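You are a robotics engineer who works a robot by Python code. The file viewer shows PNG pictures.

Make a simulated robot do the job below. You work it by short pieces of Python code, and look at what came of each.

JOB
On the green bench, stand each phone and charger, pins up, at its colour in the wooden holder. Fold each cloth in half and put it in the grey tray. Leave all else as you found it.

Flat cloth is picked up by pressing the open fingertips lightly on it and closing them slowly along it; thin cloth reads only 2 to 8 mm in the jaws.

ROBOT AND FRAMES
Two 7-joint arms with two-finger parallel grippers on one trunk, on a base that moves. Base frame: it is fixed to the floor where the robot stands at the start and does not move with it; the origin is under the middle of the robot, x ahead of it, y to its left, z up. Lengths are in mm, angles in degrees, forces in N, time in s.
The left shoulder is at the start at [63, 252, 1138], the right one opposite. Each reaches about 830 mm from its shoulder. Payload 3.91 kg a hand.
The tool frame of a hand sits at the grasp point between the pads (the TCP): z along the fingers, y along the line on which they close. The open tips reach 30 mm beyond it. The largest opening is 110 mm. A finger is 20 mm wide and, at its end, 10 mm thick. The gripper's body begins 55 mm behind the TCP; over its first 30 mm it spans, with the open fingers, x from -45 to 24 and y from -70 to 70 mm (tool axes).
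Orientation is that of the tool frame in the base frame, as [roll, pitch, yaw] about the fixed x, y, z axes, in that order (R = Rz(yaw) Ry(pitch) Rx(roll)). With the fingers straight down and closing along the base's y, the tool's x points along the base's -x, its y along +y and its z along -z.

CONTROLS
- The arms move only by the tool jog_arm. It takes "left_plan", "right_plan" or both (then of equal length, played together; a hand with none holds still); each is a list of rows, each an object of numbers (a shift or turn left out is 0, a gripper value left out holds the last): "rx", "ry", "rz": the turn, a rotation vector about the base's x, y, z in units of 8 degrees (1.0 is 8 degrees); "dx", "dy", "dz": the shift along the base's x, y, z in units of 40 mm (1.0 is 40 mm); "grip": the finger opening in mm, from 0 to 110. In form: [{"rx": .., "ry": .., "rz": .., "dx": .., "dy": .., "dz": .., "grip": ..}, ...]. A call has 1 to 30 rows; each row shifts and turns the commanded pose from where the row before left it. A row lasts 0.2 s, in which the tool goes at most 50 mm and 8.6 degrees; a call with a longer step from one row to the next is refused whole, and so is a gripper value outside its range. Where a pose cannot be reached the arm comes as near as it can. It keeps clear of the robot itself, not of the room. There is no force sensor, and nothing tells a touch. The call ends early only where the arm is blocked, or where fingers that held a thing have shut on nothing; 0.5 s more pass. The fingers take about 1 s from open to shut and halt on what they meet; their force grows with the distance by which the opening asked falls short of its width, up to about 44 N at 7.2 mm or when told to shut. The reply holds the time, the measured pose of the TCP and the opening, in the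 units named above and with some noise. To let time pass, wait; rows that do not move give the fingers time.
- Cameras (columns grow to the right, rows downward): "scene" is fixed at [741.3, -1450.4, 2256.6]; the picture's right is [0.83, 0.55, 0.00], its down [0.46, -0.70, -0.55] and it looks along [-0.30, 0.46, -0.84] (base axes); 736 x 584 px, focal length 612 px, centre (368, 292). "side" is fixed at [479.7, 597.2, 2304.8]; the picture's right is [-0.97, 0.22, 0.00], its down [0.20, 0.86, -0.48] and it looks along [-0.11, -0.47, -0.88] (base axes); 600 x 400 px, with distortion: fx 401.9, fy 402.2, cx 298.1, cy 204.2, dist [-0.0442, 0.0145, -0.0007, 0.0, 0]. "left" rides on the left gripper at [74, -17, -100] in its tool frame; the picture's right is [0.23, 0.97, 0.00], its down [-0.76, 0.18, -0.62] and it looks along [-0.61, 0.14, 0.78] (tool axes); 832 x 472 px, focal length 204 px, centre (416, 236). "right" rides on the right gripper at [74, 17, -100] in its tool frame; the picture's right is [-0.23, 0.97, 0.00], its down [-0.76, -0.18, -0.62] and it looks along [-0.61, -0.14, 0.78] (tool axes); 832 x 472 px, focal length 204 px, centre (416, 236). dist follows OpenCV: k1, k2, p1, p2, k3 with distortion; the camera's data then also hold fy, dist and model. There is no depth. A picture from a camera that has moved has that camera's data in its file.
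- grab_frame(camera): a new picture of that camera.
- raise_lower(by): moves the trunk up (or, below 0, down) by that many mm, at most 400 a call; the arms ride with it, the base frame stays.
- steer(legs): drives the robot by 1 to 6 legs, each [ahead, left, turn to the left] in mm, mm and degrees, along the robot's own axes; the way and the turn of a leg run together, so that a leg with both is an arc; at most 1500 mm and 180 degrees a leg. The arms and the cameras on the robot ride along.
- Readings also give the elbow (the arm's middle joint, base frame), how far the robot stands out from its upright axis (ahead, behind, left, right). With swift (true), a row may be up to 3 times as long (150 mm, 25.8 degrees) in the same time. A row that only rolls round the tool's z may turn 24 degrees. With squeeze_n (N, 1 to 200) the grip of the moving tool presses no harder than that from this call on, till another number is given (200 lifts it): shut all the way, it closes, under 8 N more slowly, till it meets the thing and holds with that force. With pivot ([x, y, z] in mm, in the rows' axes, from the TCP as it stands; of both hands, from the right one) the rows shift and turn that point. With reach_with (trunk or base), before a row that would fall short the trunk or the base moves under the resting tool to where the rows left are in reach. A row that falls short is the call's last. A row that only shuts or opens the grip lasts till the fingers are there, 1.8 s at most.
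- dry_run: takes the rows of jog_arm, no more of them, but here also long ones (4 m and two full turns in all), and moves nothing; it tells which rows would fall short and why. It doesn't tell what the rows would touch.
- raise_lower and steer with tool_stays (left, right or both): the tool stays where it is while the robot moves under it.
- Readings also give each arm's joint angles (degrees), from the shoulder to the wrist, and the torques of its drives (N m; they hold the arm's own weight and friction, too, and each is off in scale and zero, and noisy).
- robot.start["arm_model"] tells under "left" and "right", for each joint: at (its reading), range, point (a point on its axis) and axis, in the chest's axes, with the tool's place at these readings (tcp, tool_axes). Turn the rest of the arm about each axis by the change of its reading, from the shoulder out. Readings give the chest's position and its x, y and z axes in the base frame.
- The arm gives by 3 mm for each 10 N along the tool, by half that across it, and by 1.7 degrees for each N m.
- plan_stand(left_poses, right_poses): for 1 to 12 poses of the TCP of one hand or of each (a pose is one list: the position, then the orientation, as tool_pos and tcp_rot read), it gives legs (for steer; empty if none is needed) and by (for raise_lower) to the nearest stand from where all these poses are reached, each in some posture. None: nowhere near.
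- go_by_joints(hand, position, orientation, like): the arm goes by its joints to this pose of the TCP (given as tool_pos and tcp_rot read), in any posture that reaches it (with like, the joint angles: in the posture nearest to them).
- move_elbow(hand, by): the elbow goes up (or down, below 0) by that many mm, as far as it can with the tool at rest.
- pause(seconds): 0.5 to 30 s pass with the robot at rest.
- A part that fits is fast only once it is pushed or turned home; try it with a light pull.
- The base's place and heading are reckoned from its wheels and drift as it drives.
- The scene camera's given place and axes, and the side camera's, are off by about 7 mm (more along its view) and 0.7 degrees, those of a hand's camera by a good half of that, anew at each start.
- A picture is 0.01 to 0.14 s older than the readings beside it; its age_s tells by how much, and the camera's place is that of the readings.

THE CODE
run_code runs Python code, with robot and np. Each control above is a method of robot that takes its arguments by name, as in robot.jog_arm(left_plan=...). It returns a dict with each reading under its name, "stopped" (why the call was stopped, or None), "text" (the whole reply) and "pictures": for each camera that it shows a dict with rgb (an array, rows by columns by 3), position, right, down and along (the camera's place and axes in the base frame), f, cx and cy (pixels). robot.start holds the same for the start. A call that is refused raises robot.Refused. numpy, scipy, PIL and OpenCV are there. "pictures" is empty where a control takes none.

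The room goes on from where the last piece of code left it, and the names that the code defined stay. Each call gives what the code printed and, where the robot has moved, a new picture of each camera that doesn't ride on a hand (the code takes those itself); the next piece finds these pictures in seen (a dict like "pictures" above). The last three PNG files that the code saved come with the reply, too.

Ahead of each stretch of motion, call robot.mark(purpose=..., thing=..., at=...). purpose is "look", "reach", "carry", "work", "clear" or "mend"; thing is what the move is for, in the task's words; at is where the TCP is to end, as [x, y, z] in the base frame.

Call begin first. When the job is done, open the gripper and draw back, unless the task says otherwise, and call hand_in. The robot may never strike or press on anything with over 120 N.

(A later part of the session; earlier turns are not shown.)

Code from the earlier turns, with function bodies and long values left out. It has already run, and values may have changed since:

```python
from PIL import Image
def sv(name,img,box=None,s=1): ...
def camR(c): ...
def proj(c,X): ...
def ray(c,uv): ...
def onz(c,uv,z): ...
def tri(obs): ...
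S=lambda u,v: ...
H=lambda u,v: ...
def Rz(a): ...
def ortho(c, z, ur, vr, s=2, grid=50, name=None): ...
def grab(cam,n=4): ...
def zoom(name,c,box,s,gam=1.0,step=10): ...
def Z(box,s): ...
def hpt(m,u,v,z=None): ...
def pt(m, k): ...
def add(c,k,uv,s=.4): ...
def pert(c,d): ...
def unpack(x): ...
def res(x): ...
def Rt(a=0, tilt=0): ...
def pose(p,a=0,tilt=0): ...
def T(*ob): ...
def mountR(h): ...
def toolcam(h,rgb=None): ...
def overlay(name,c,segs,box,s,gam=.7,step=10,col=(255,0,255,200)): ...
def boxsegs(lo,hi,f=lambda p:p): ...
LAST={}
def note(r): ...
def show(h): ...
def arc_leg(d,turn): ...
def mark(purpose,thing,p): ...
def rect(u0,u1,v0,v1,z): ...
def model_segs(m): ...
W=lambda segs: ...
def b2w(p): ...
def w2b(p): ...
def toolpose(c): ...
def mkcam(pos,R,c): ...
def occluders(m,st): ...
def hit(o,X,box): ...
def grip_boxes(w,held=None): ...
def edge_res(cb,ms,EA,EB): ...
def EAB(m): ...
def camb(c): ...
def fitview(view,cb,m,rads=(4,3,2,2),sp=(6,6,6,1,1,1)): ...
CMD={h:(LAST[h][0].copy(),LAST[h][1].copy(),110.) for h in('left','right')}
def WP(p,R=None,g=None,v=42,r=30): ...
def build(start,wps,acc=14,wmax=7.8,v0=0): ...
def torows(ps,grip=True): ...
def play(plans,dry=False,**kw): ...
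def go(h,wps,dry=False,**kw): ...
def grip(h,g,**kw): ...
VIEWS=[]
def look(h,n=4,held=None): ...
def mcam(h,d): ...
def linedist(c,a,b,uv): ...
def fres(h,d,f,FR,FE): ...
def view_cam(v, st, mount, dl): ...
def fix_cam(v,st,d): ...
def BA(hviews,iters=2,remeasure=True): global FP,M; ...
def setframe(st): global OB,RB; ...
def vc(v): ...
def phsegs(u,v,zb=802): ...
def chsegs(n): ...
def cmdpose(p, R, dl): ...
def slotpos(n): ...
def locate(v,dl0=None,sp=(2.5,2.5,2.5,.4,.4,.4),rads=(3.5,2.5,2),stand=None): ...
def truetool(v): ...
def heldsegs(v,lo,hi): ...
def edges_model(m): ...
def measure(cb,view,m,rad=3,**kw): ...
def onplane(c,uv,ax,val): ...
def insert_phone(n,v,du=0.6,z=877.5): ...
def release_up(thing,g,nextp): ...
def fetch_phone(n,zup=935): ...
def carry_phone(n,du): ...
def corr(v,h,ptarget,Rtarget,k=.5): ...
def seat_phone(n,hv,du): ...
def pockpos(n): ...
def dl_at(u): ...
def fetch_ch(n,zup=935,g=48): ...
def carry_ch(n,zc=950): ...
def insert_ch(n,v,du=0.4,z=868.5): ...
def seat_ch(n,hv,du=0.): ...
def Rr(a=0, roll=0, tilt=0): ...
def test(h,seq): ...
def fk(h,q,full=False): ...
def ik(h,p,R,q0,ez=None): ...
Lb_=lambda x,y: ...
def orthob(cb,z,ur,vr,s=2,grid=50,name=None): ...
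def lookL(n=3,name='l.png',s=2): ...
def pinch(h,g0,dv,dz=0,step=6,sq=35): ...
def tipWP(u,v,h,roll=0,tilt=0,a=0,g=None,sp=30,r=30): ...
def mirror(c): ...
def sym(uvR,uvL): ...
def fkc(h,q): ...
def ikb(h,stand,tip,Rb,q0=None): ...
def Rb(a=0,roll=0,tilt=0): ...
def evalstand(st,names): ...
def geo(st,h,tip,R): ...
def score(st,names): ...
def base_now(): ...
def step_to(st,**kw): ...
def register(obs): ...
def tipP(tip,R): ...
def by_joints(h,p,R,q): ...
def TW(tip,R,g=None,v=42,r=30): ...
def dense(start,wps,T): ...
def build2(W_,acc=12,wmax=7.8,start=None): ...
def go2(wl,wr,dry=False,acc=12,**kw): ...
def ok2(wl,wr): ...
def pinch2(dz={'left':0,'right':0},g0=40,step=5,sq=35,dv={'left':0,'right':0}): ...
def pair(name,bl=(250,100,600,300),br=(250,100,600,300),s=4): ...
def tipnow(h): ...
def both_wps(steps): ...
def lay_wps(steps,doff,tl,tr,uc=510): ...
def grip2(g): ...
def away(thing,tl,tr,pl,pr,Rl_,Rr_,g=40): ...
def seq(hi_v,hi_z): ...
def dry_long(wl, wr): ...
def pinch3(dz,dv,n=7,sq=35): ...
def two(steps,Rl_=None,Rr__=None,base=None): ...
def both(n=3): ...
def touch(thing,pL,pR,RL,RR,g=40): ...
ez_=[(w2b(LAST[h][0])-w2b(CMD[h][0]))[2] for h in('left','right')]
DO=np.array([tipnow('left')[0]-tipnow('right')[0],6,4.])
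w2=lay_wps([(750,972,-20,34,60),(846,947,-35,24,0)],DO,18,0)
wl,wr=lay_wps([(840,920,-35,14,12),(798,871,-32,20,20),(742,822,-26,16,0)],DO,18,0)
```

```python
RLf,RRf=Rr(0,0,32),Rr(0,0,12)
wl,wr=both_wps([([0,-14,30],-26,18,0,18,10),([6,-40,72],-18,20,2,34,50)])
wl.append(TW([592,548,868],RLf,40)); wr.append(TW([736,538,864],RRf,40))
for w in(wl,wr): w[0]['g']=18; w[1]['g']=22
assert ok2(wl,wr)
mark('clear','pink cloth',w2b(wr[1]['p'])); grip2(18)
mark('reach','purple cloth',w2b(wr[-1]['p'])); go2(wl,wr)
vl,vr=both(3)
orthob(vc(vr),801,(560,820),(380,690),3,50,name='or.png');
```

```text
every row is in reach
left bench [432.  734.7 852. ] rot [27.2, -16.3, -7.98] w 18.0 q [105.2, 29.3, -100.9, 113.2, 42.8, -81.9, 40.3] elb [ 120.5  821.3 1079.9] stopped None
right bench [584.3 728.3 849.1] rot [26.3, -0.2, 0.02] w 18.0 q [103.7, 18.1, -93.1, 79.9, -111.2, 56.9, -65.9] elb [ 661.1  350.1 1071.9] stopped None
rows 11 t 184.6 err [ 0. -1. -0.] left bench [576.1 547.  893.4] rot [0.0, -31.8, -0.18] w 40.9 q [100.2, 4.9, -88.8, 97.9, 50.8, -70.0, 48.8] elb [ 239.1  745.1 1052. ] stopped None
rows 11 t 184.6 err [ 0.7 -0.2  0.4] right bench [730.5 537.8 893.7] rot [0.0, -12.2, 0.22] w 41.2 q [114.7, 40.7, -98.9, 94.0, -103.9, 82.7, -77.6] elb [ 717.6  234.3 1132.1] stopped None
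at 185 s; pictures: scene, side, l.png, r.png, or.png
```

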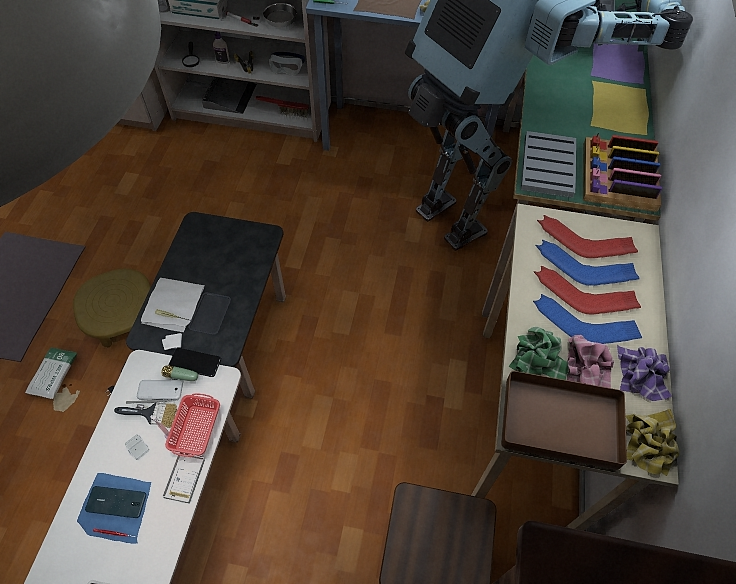

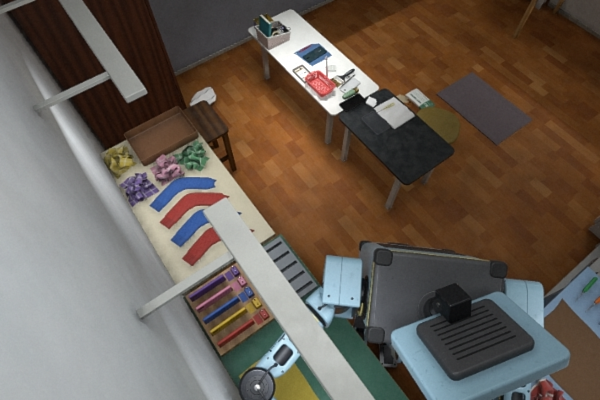

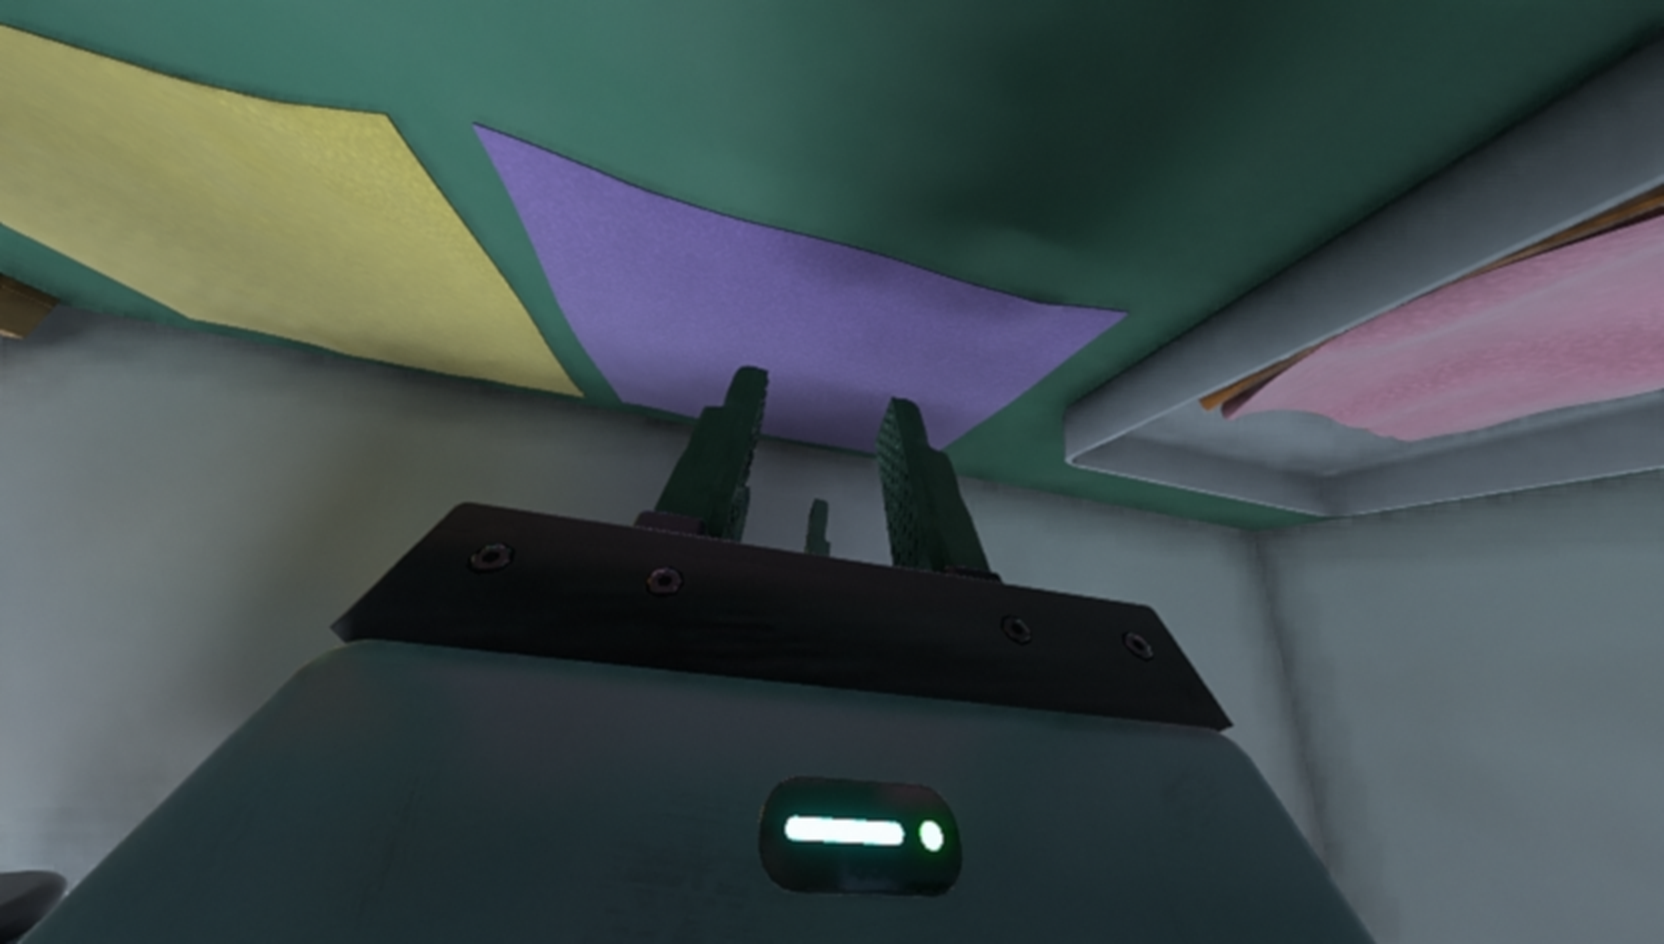

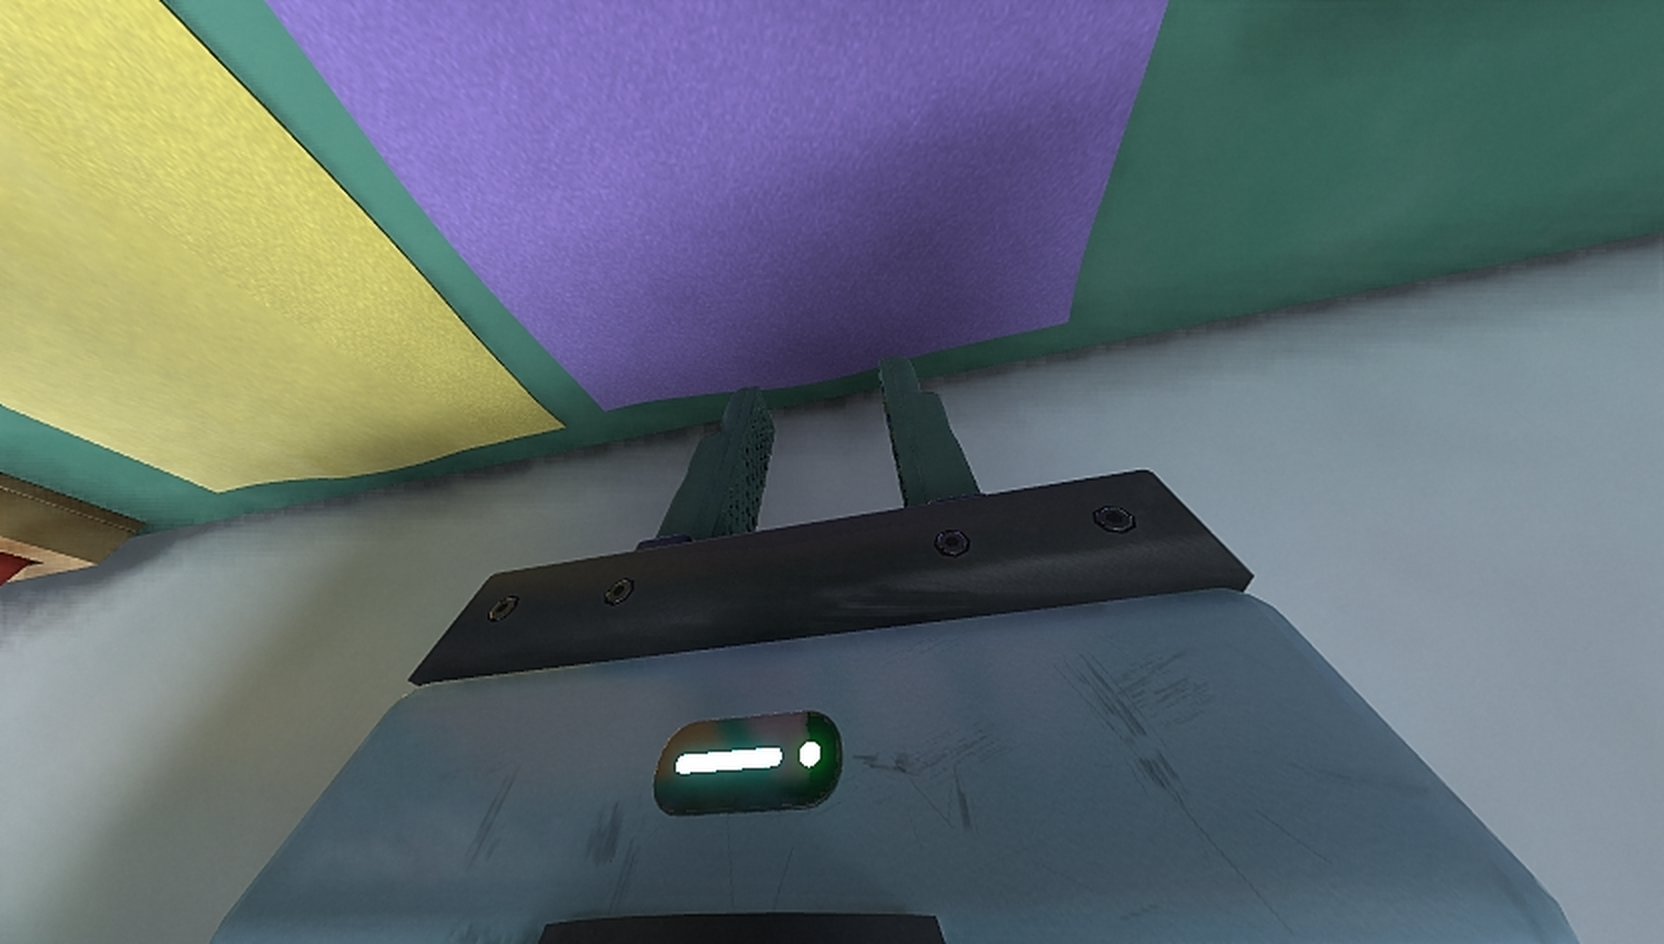

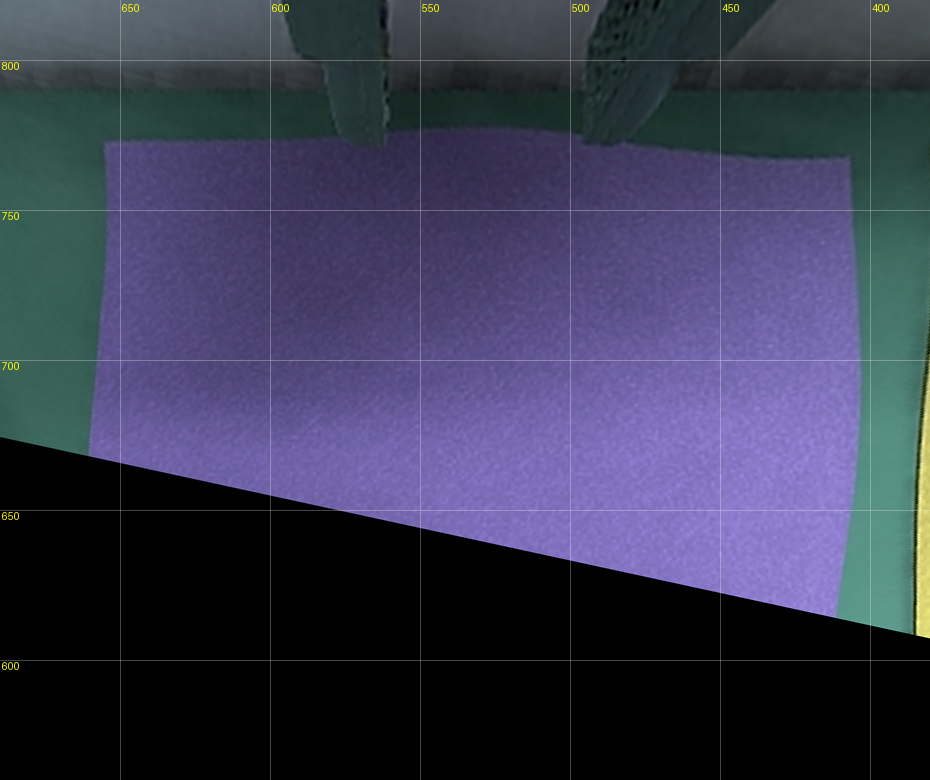

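```python
cl=vc(vl)
n0,n1,nm_=onz(cl,H(473,123),803),onz(cl,H(1128,313),803),onz(cl,H(830,241),803); print(n0,n1,nm_,(n0+n1)/2)
vm=(n0[1]+n1[1])/2
touch('purple cloth',[nm_[0]+28,vm,806.8],[753.5,530.5,801.5],RLf,RRf)
ez_=[(w2b(LAST[h][0])-w2b(CMD[h][0]))[2] for h in('left','right')]; print(ez_)
a,b=pair('p.png',(250,60,600,280),(250,60,600,280),3.5)
```

```text
[572.8 419.5 803. ] [578.6 665.1 803. ] [581.5 537.9 803. ] [575.7 542.3 803. ]
every row is in reach
rows 6 t 186.6 err [-0.3 -1.   1.9] left bench [593.3 541.3 834.1] rot [0.0, -32.1, -0.18] w 38.3 q [95.0, 1.8, -92.5, 89.6, 45.8, -63.6, 47.5] elb [ 245.4  723.8 1023.1] stopped None
rows 6 t 186.6 err [0.5 0.4 2.8] right bench [747.8 530.9 833.6] rot [-0.2, -12.0, 0.22] w 40.0 q [108.7, 40.4, -100.6, 88.8, -107.7, 76.5, -80.1] elb [ 715.9  235.2 1104.1] stopped None
[np.float64(1.858557115307235), np.float64(2.7555719779858237)]
at 187 s; pictures: scene, side, p.png
```

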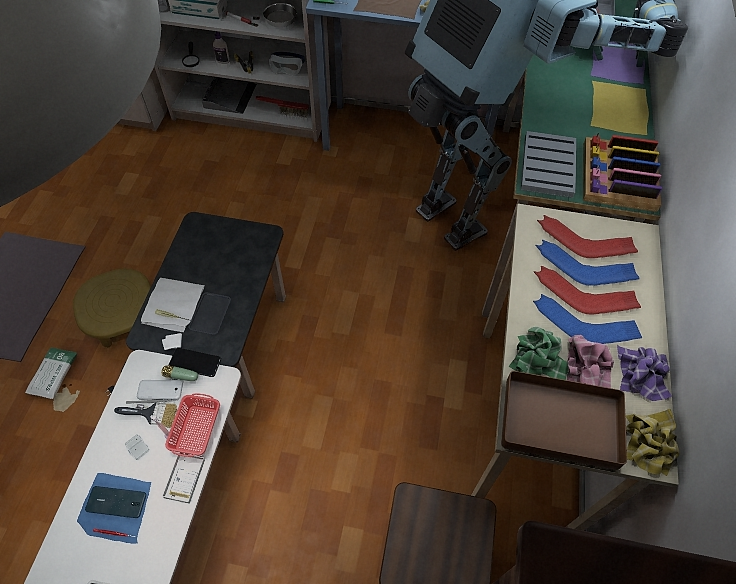

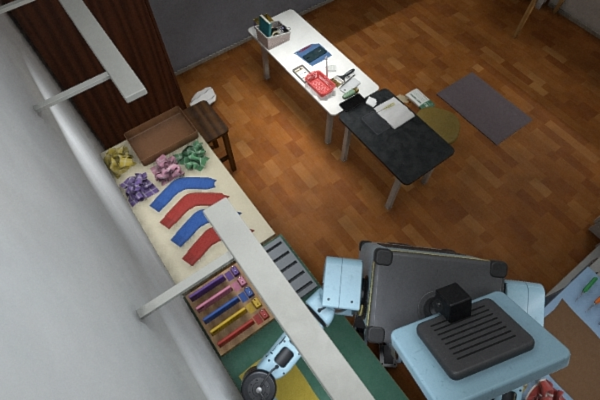

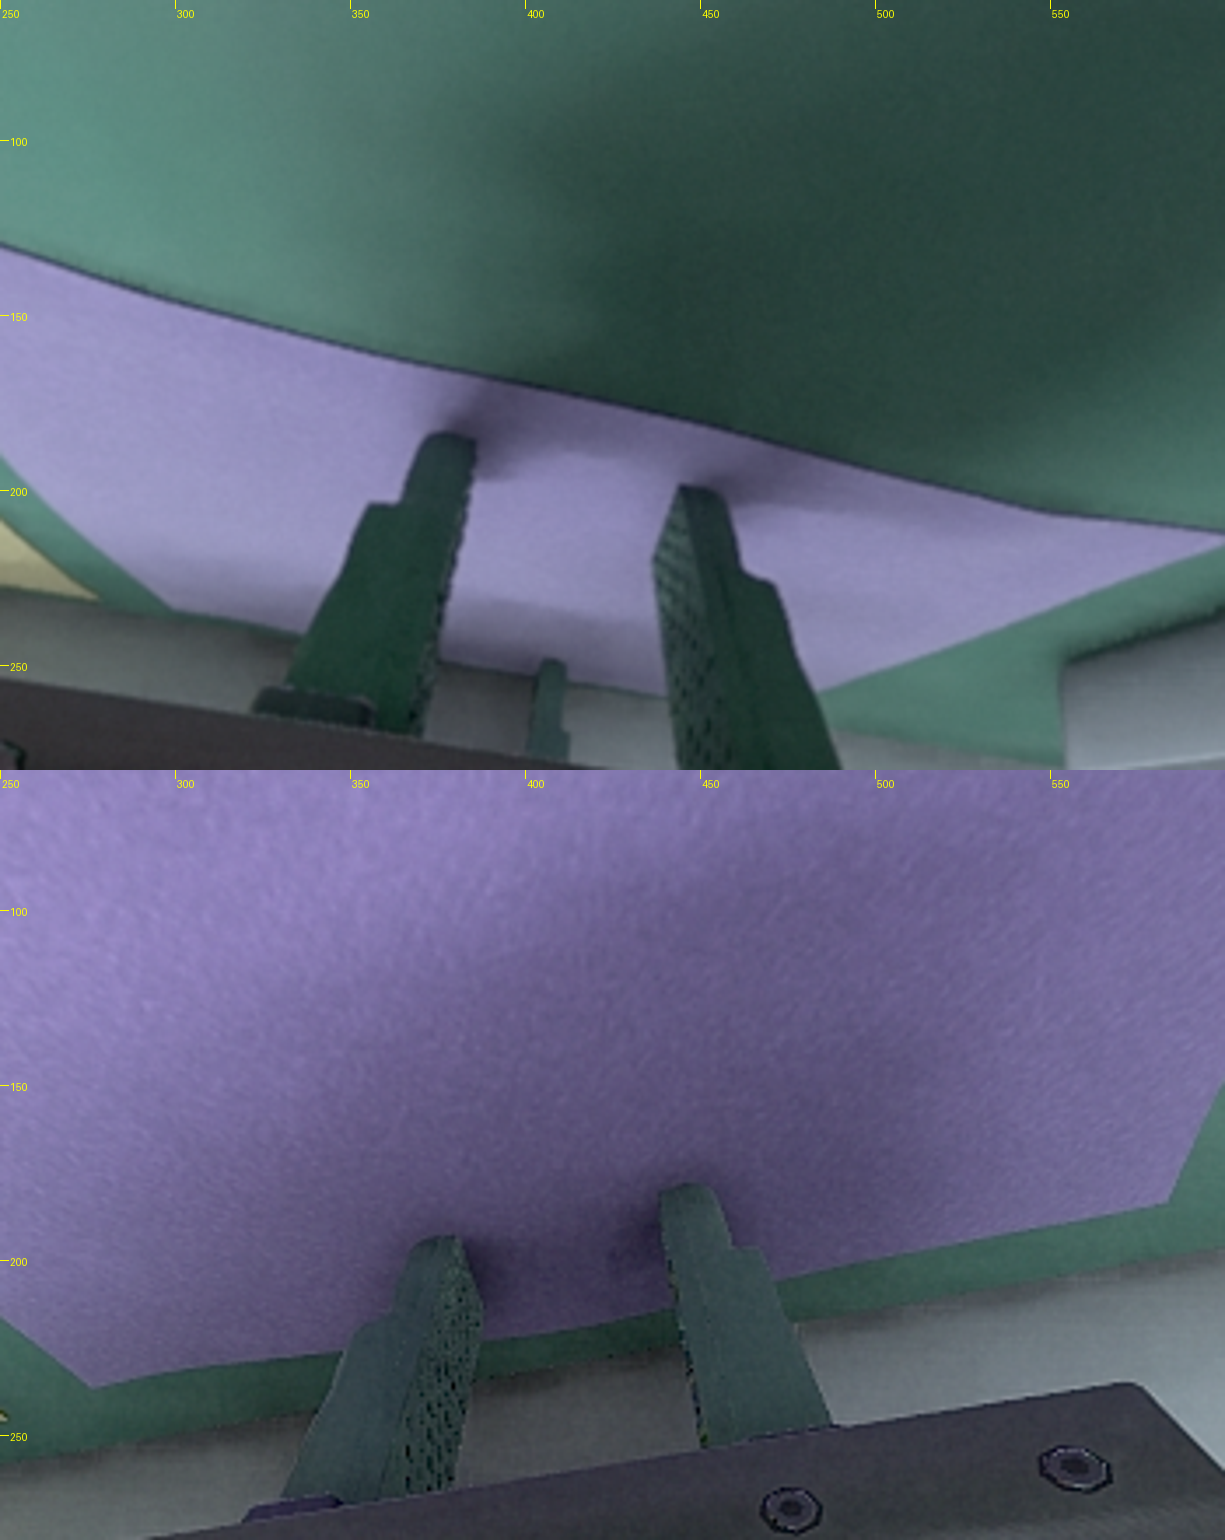

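```python
mark('work','purple cloth',w2b(CMD['right'][0]))
pinch2({'left':-.5,'right':0})
a,b=pair('p.png',(250,60,600,280),(250,60,600,280),3.5)
```

```text
rows 10 t 190.4 err [-0.3 -1.2  2.4] left bench [593.3 541.  834.1] rot [0.1, -32.4, -0.28] w 2.0 q [94.9, 1.9, -92.5, 89.8, 45.3, -63.5, 47.6] elb [ 244.4  724.4 1022. ] stopped None
rows 10 t 190.4 err [ 0.5 -0.   2.8] right bench [747.7 530.5 833.6] rot [-0.2, -12.0, 0.12] w 2.0 q [108.7, 40.4, -100.6, 89.0, -107.8, 76.5, -80.0] elb [ 715.4  234.2 1103. ] stopped None
at 191 s; pictures: scene, side, p.png
```

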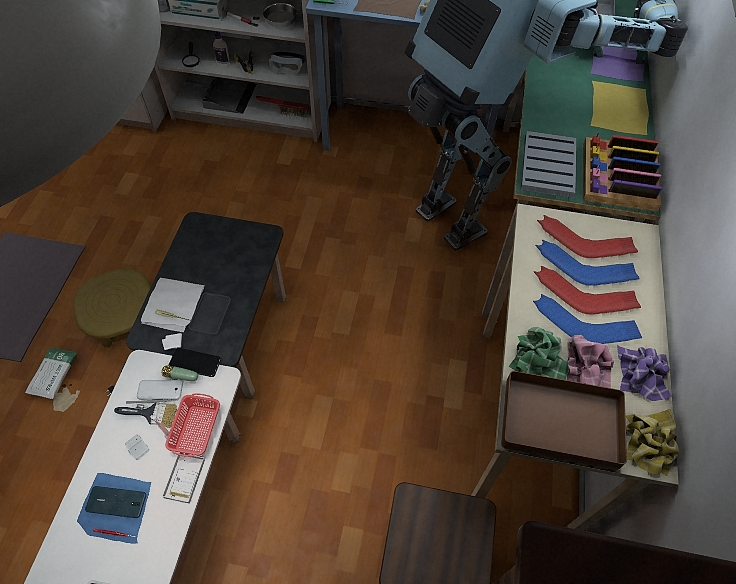

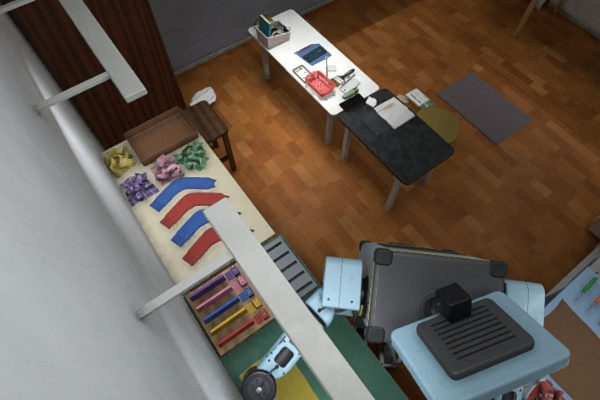

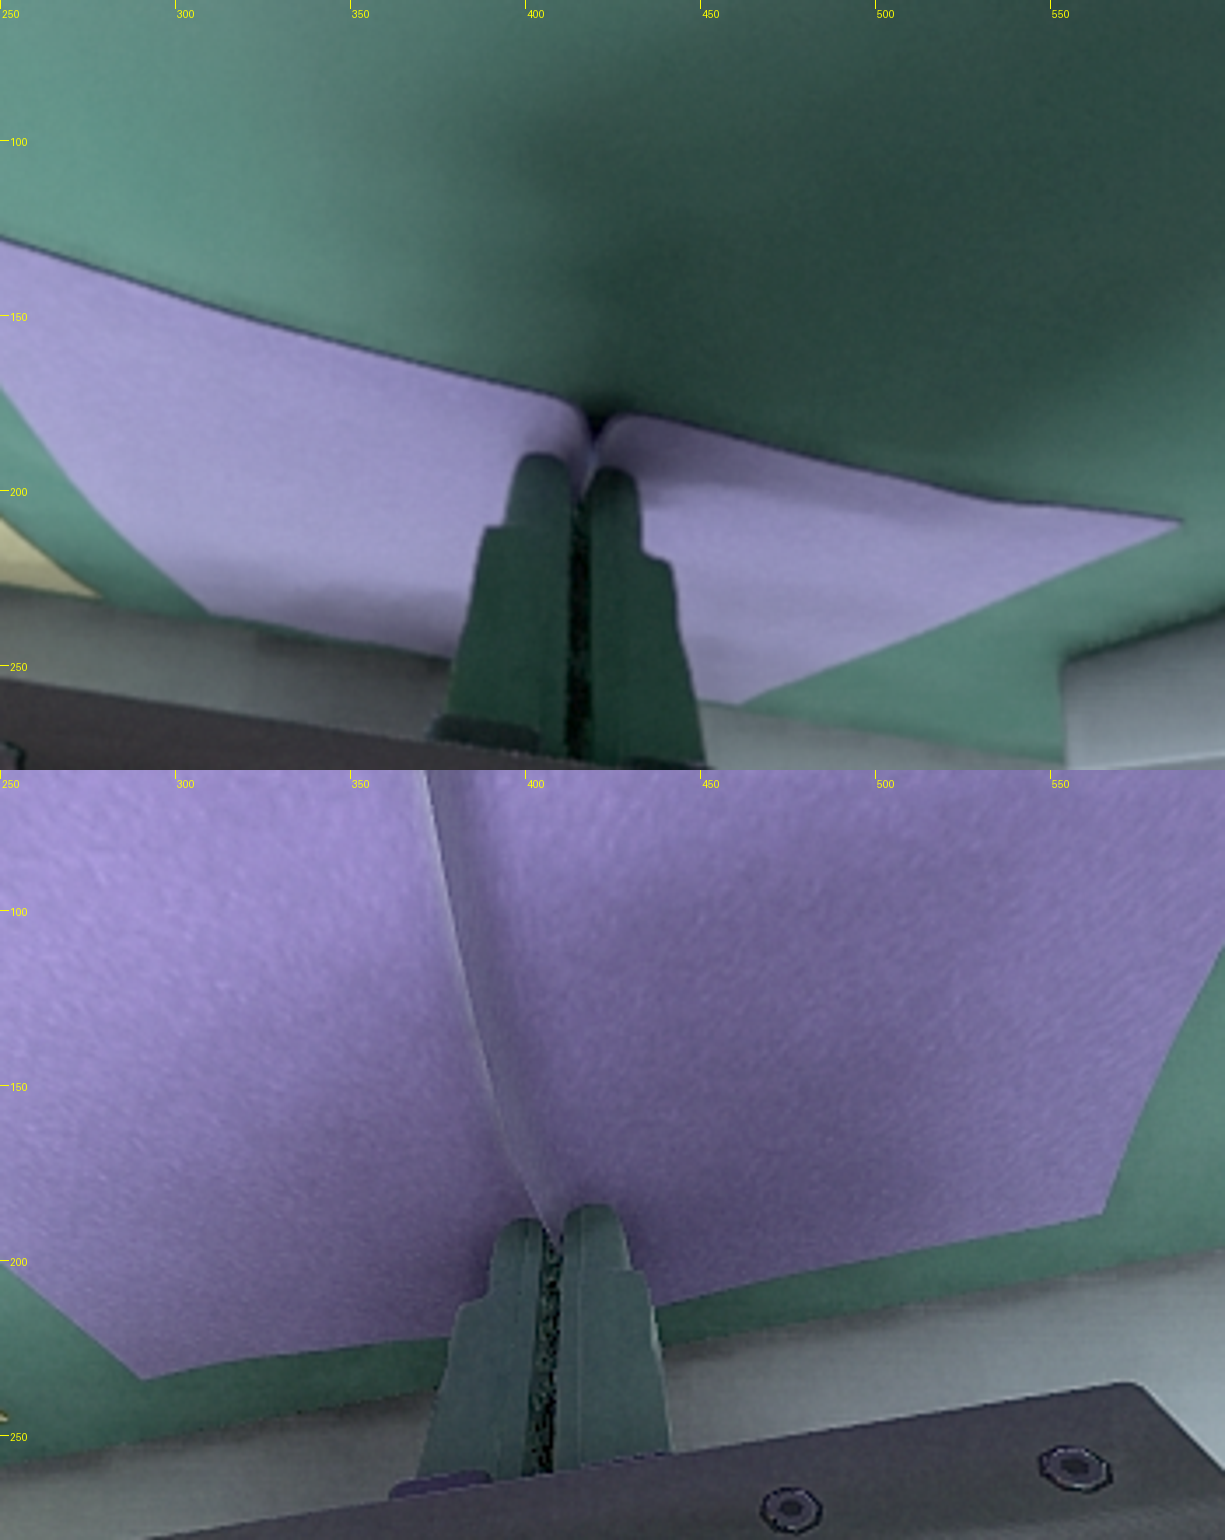

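```python
Ls=[(i,v) for i,v in enumerate(VIEWS) if v['name']=='left'][-18:]
for i,v in Ls: print(i,np.round(w2b(v['position'])),v.get('stand'))
```

```text
53 [ 318.  526. 1072.] 3
55 [ 332.  778. 1016.] 3
57 [332. 685. 904.] 1
59 [ 290.  541. 1006.] 3
61 [ 290.  541. 1006.] 3
63 [274. 406. 925.] 3
65 [274. 407. 906.] 3
67 [276. 401. 906.] 3
69 [ 280.  589. 1172.] 1
71 [282. 382. 911.] 3
73 [279. 502. 991.] 3
76 [279. 502. 991.] 1
77 [274. 495. 906.] 3
79 [ 332.  779. 1025.] 3
81 [331. 687. 909.] 3
83 [461. 529. 940.] 3
85 [478. 524. 880.] 3
87 [478. 524. 879.] 3
at 191 s; pictures: none, as the robot has not moved
```

```python
def cv_(i):
    v=dict(VIEWS[i]); v['stand']=3; v['dl']=np.zeros(6); return vc(v)
ims=[zoom(None,VIEWS[i],(480,0,832,260),2.2,0.55,50) for i in (61,69,71,73,65,81)]
im=Image.new('RGB',(ims[0].width*2,ims[0].height*3))
for k,x in enumerate(ims): im.paste(x,((k%2)*x.width,(k//2)*x.height))
im.save('m.png')
```

```text
at 191 s; pictures: m.png
```

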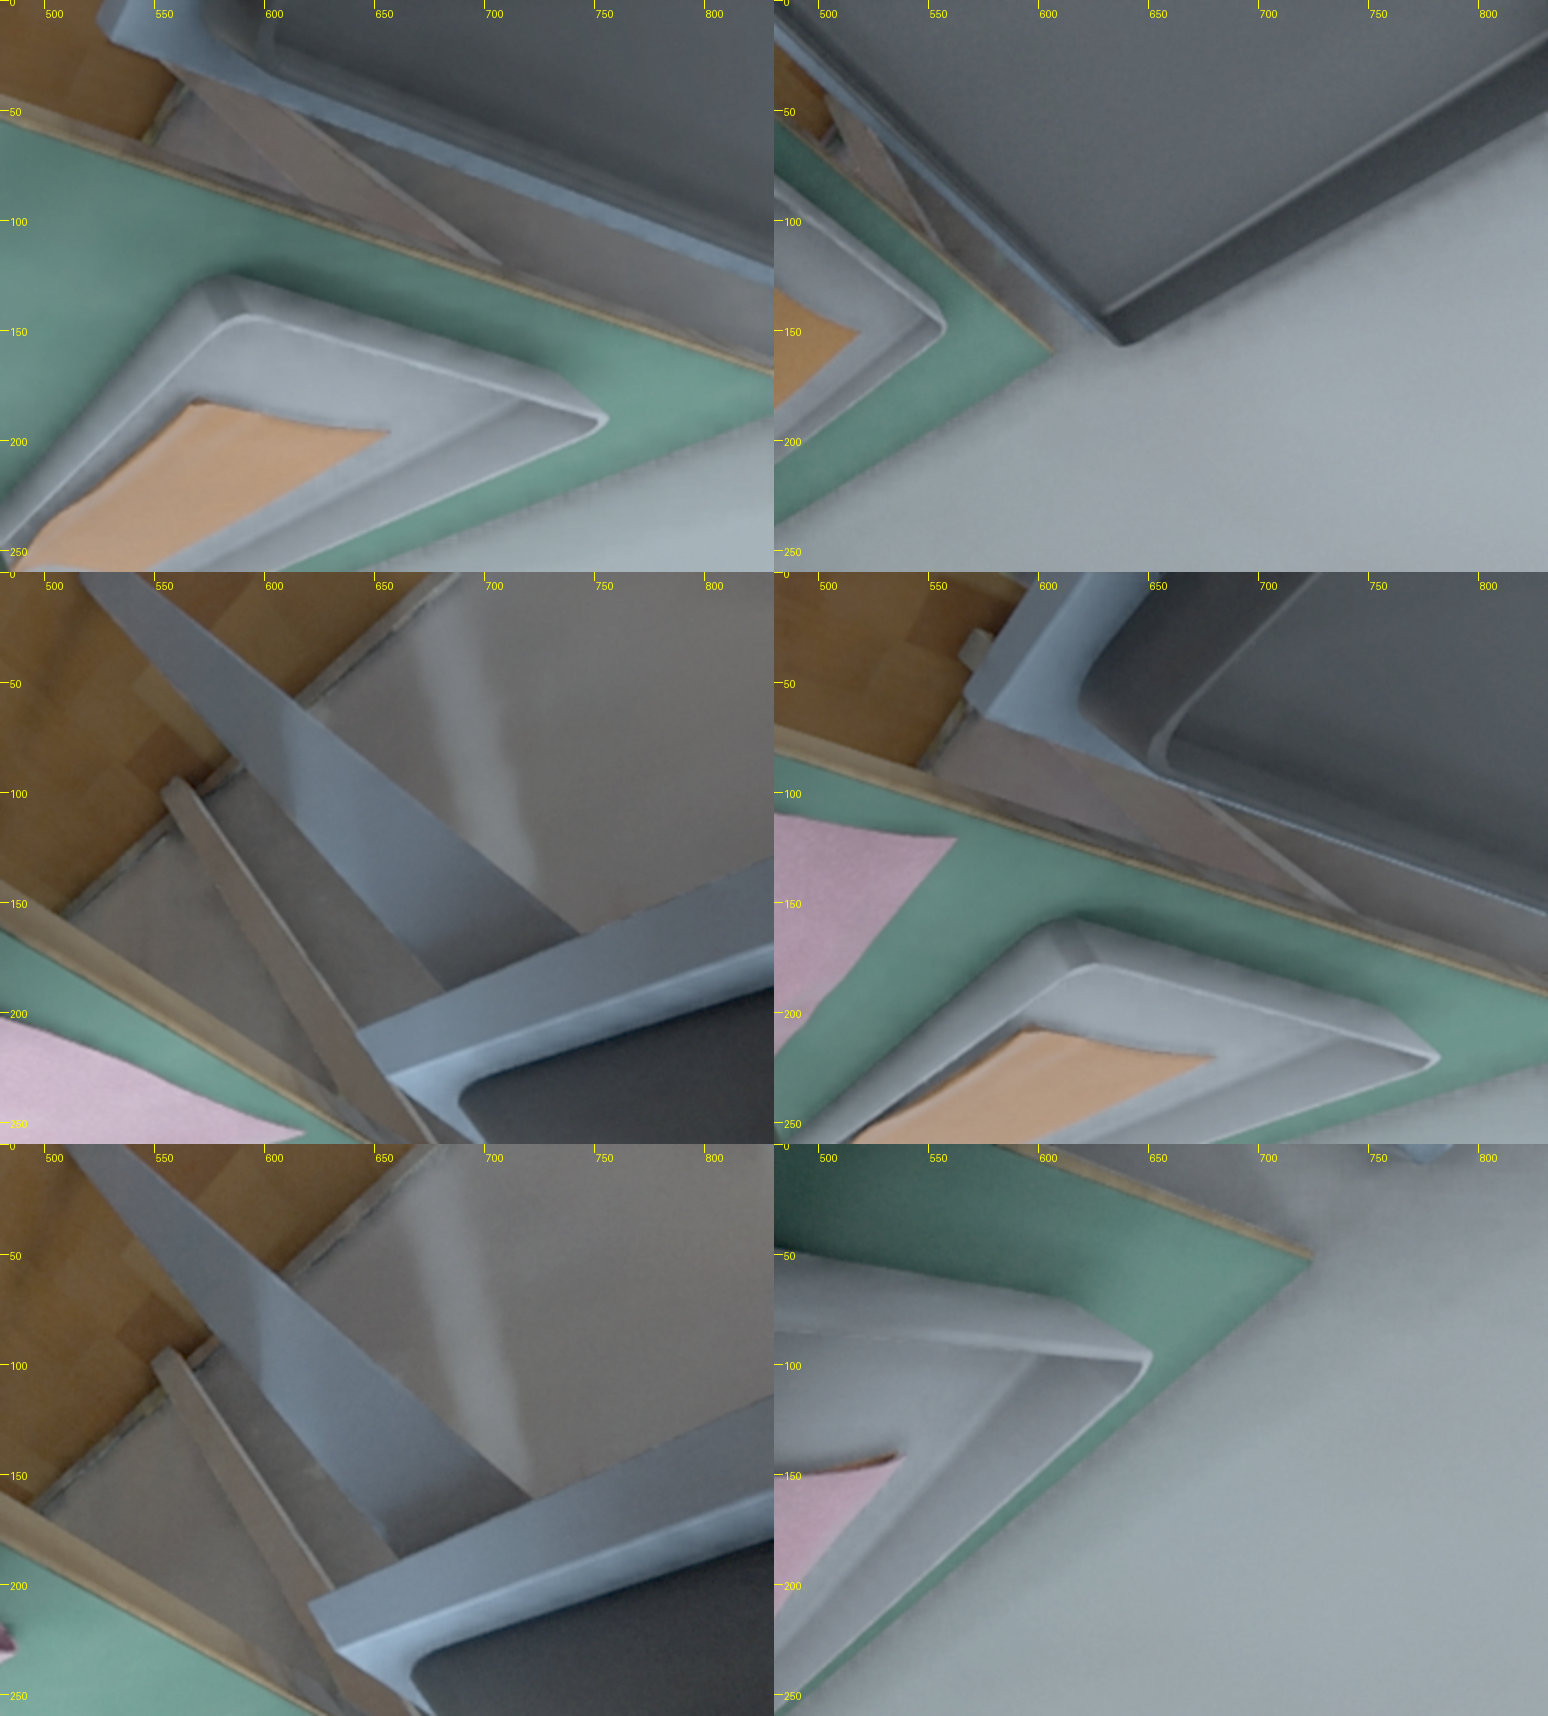

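```python
W_=774;H_=572
def mp(k,x,y): return (480+(x-(k%2)*W_)/2.2,(y-(k//2)*H_)/2.2)
print('corner',tri([(cv_(61),mp(0,111,38)),(cv_(71),mp(2,385,1078)),(cv_(73),mp(3,985,715)),(cv_(65),mp(4,335,1649))]))
print('rim corner',tri([(cv_(61),mp(0,268,60)),(cv_(73),mp(3,1158,755))]))
for z in (830,850,870): print(z,onz(cv_(69),mp(1,1125,347),z),onz(cv_(73),mp(3,1158,760),z))
```

```text
corner (array([312.1, 612.7, 801.6]), [array([0.1, 0.3]), array([ 0.8, -0.7]), array([-1.1,  1. ]), array([0.5, 0.2])])
rim corner (array([302.1, 638.3, 841.5]), [array([ 1.4, -1.5]), array([-1.6,  1.2])])
830 [ 300.7 1025.9  830. ] [303.9 650.3 830. ]
850 [ 299.5 1000.3  850. ] [301.1 631.9 850. ]
870 [298.4 974.7 870. ] [298.4 613.5 870. ]
at 191 s; pictures: none, as the robot has not moved
```

```python
DO=np.array([tipnow('left')[0]-tipnow('right')[0],6,4.5]); print(DO)
wl,wr=both_wps([([-4,0,85],0,32,12,22,40),([-70,35,172],-4,30,10,28,50)])
w2=lay_wps([(750,978,-20,34,60),(846,954,-35,24,0)],DO,26,6,uc=516)
wl+=w2[0]; wr+=w2[1]
assert ok2(wl,wr)
mark('carry','purple cloth',w2b(wr[-1]['p'])); go2(wl,wr,acc=6)
vl,vr=both(1)
```

```text
[-144.     6.     4.5]
every row is in reach
rows 21 t 196.5 err [ 0.5 -0.5 -0.1] left bench [434.4 836.1 980.5] rot [37.8, -21.0, -15.68] w 2.0 q [113.0, 41.0, -90.5, 113.1, 45.3, -78.5, 21.4] elb [  59.7  841.  1129. ] stopped None
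rows 21 t 196.5 err [ 0.5 -0.1  0.6] right bench [588.4 828.7 979. ] rot [35.0, -5.0, -3.48] w 2.0 q [113.9, 4.4, -88.0, 61.3, -109.1, 58.9, -69.5] elb [ 613.3  415.7 1133. ] stopped None
at 197 s; pictures: scene, side, l.png, r.png
```

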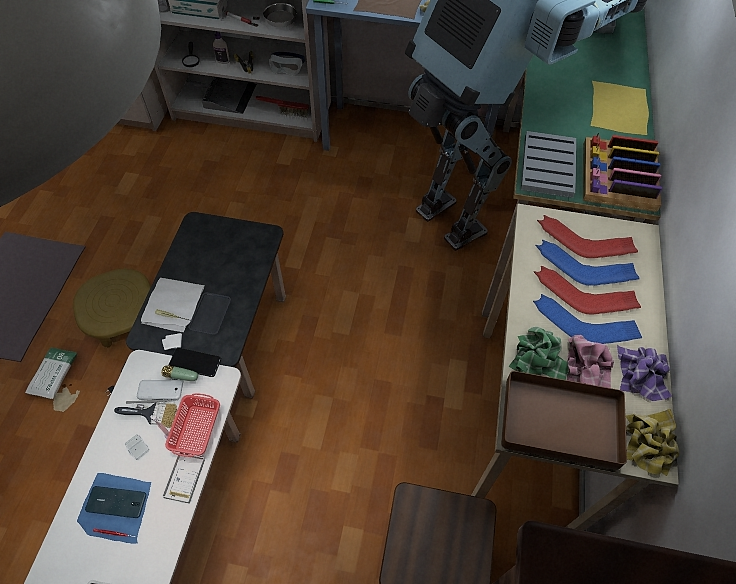

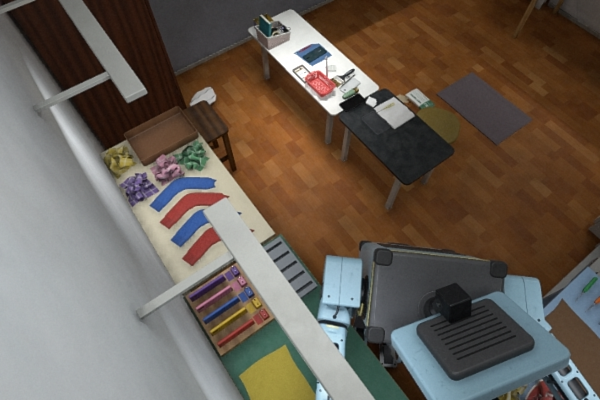

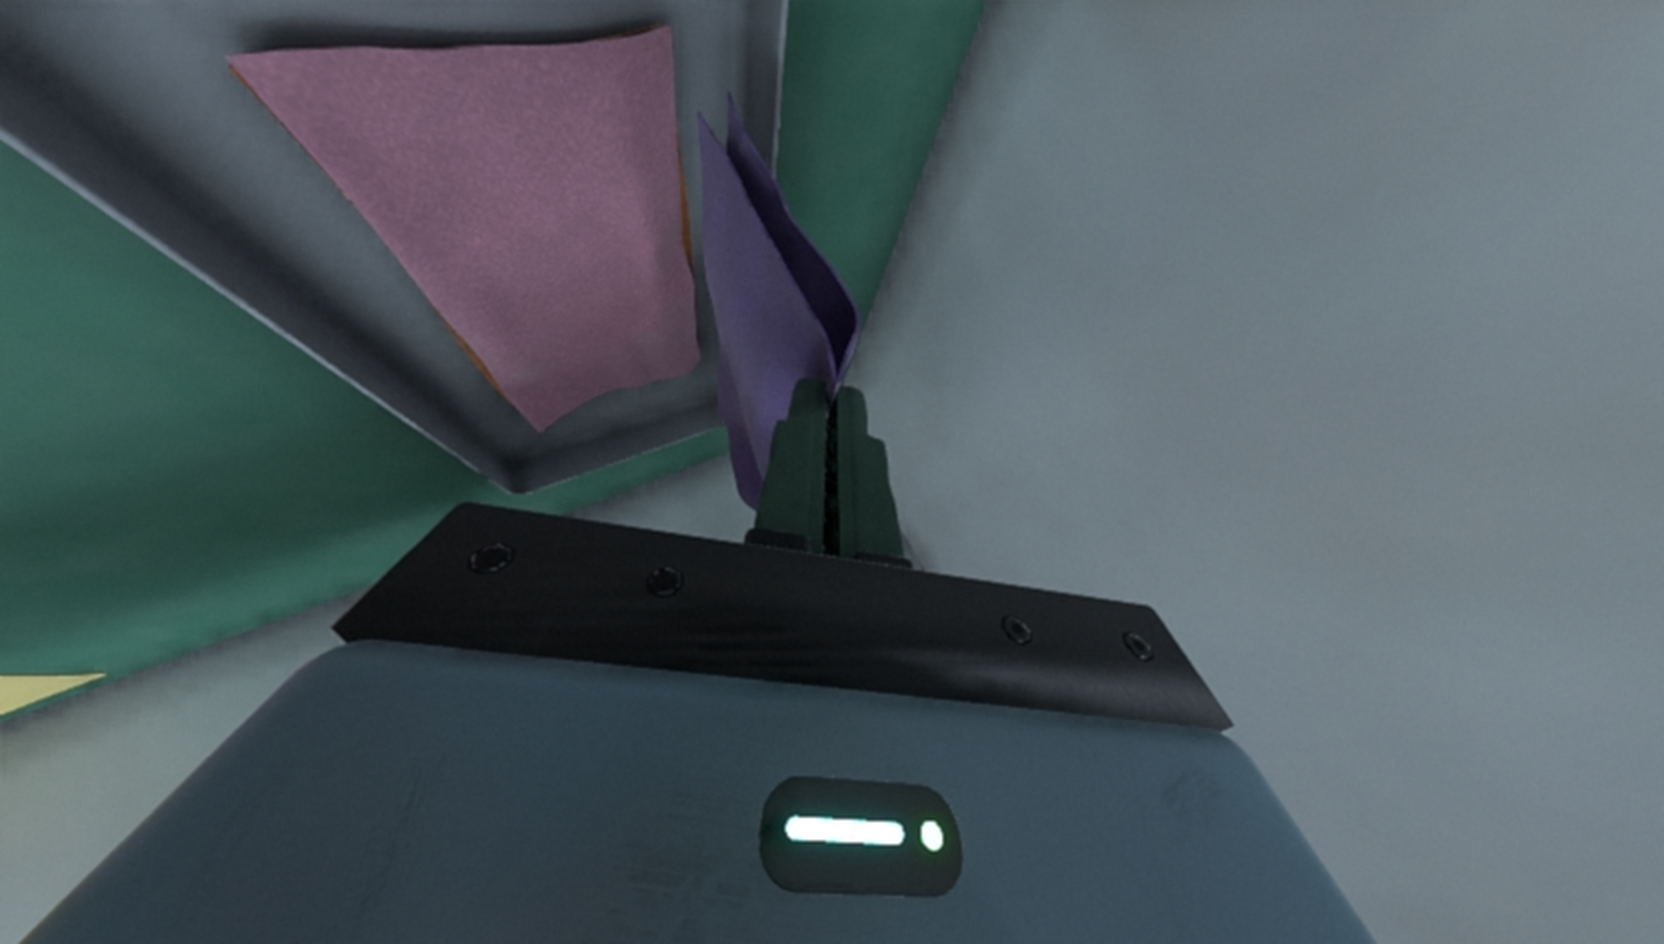

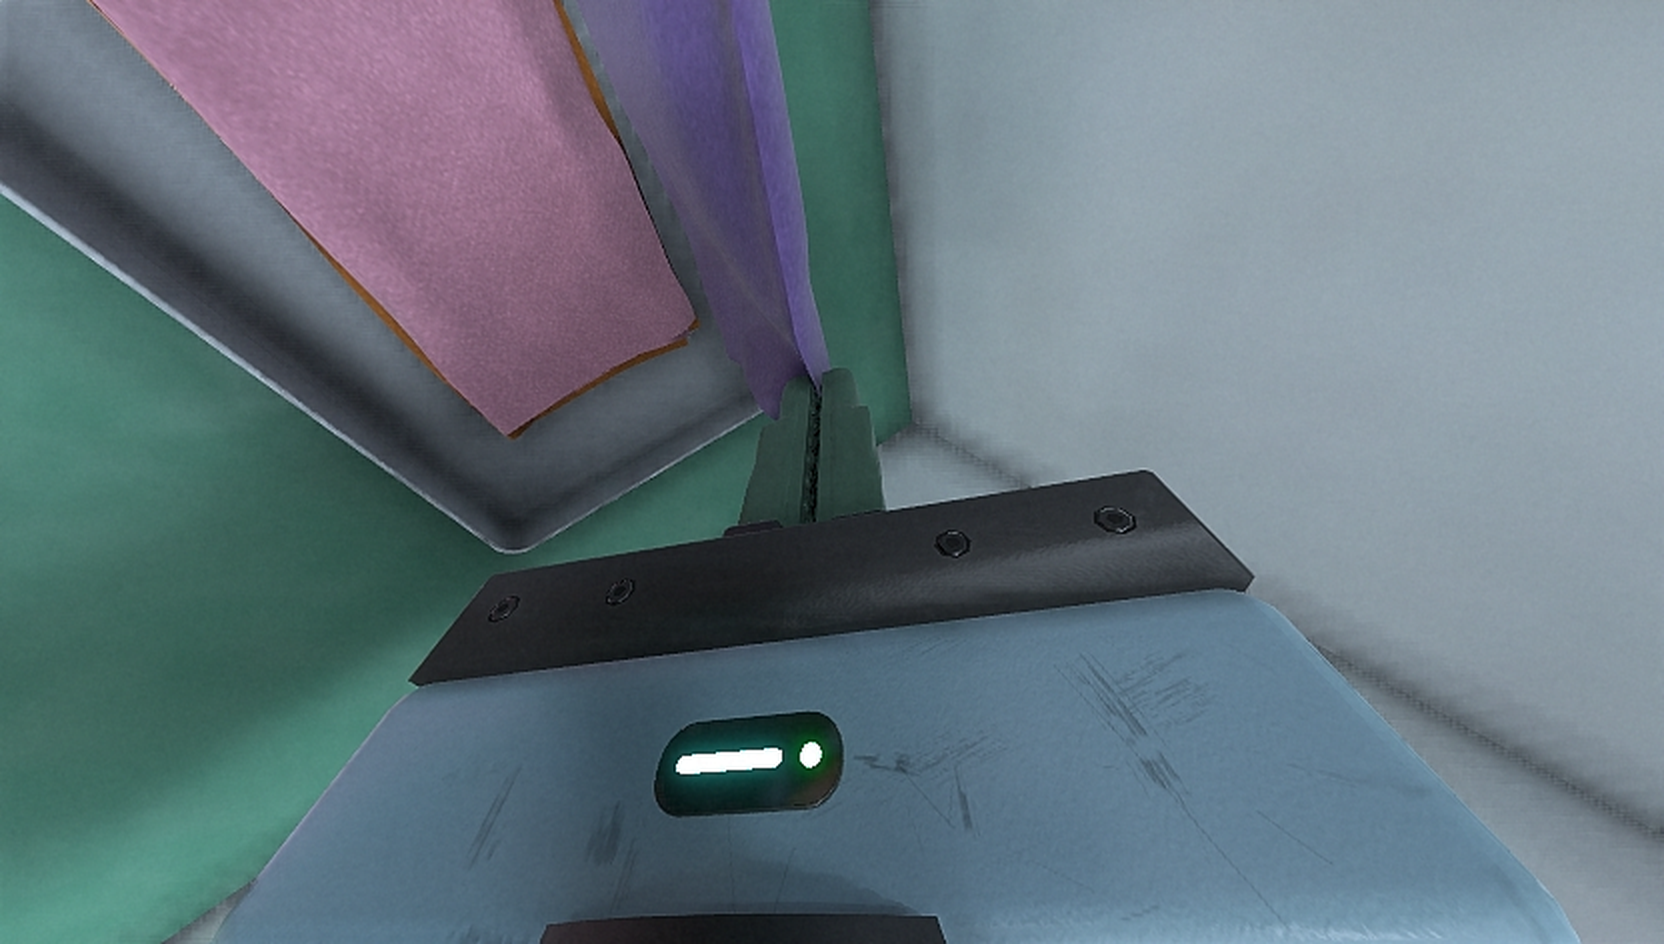

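```python
cl,cr=vc(vl),vc(vr)
def onu(c,uv,u):
    d=ray(c,uv); p=np.array(c['position']); return p+d*(u-p[0])/d[0]
for p in [(699,112),(728,90)]: print([onu(cl,H(*p),u) for u in (412,419,425)])
print('far bottom',[onu(cr,H(730,358),u) for u in (608,614)])
print('pink far fold',tri([(cl,H(541,431)),(cr,H(508,434))]))
print('pink far fold 2 views R',tri([(cr,H(508,434)),(vc(dict(VIEWS[83],stand=3,dl=np.zeros(6))),H(1226,412))]))
print('pink near fold',onz(cl,H(229,57),820),'near free',onz(cl,H(669,27),812),'far free',onz(cr,H(695,320),812))
```

```text
[array([412. , 849.8, 854.2]), array([419. , 854.5, 840.7]), array([425. , 858.6, 829.1])]
[array([412. , 865.5, 842.1]), array([419. , 871.6, 827.6]), array([425. , 876.8, 815.1])]
far bottom [array([608. , 846.6, 855.4]), array([614. , 850. , 842.6])]
pink far fold (array([601.7, 733.6, 826.9]), [array([-0.6,  0.2]), array([ 0.7, -0.4])])
pink far fold 2 views R (array([600. , 733.5, 825.4]), [array([-0.7, -2.1]), array([-2.6,  1.6])])
pink near fold [412.3 735.4 820. ] near free [407.3 855.7 812. ] far free [597.  847.9 812. ]
at 197 s; pictures: none, as the robot has not moved
```

```python
wl,wr=lay_wps([(841,926,-35,14,12),(800,877,-32,20,20),(745,830,-26,16,0)],DO,26,6,uc=512)
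assert ok2(wl,wr)
mark('carry','purple cloth',w2b(wr[-1]['p'])); go2(wl,wr,acc=7)
vl,vr=both(1)
```

```text
every row is in reach
rows 12 t 202.7 err [ 0.4 -1.2 -0.2] left bench [430.3 738.  858.5] rot [28.8, -23.2, -12.08] w 2.0 q [99.3, 34.5, -95.3, 117.5, 34.2, -78.7, 37.2] elb [  88.2  824.7 1055.9] stopped None
rows 12 t 202.7 err [-0.  -0.4  0.1] right bench [583.8 731.5 856.9] rot [26.2, -5.4, -2.68] w 2.0 q [106.8, 16.3, -96.6, 81.5, -116.1, 59.0, -58.3] elb [ 657.7  360.7 1086. ] stopped None
at 203 s; pictures: scene, side, l.png, r.png
```

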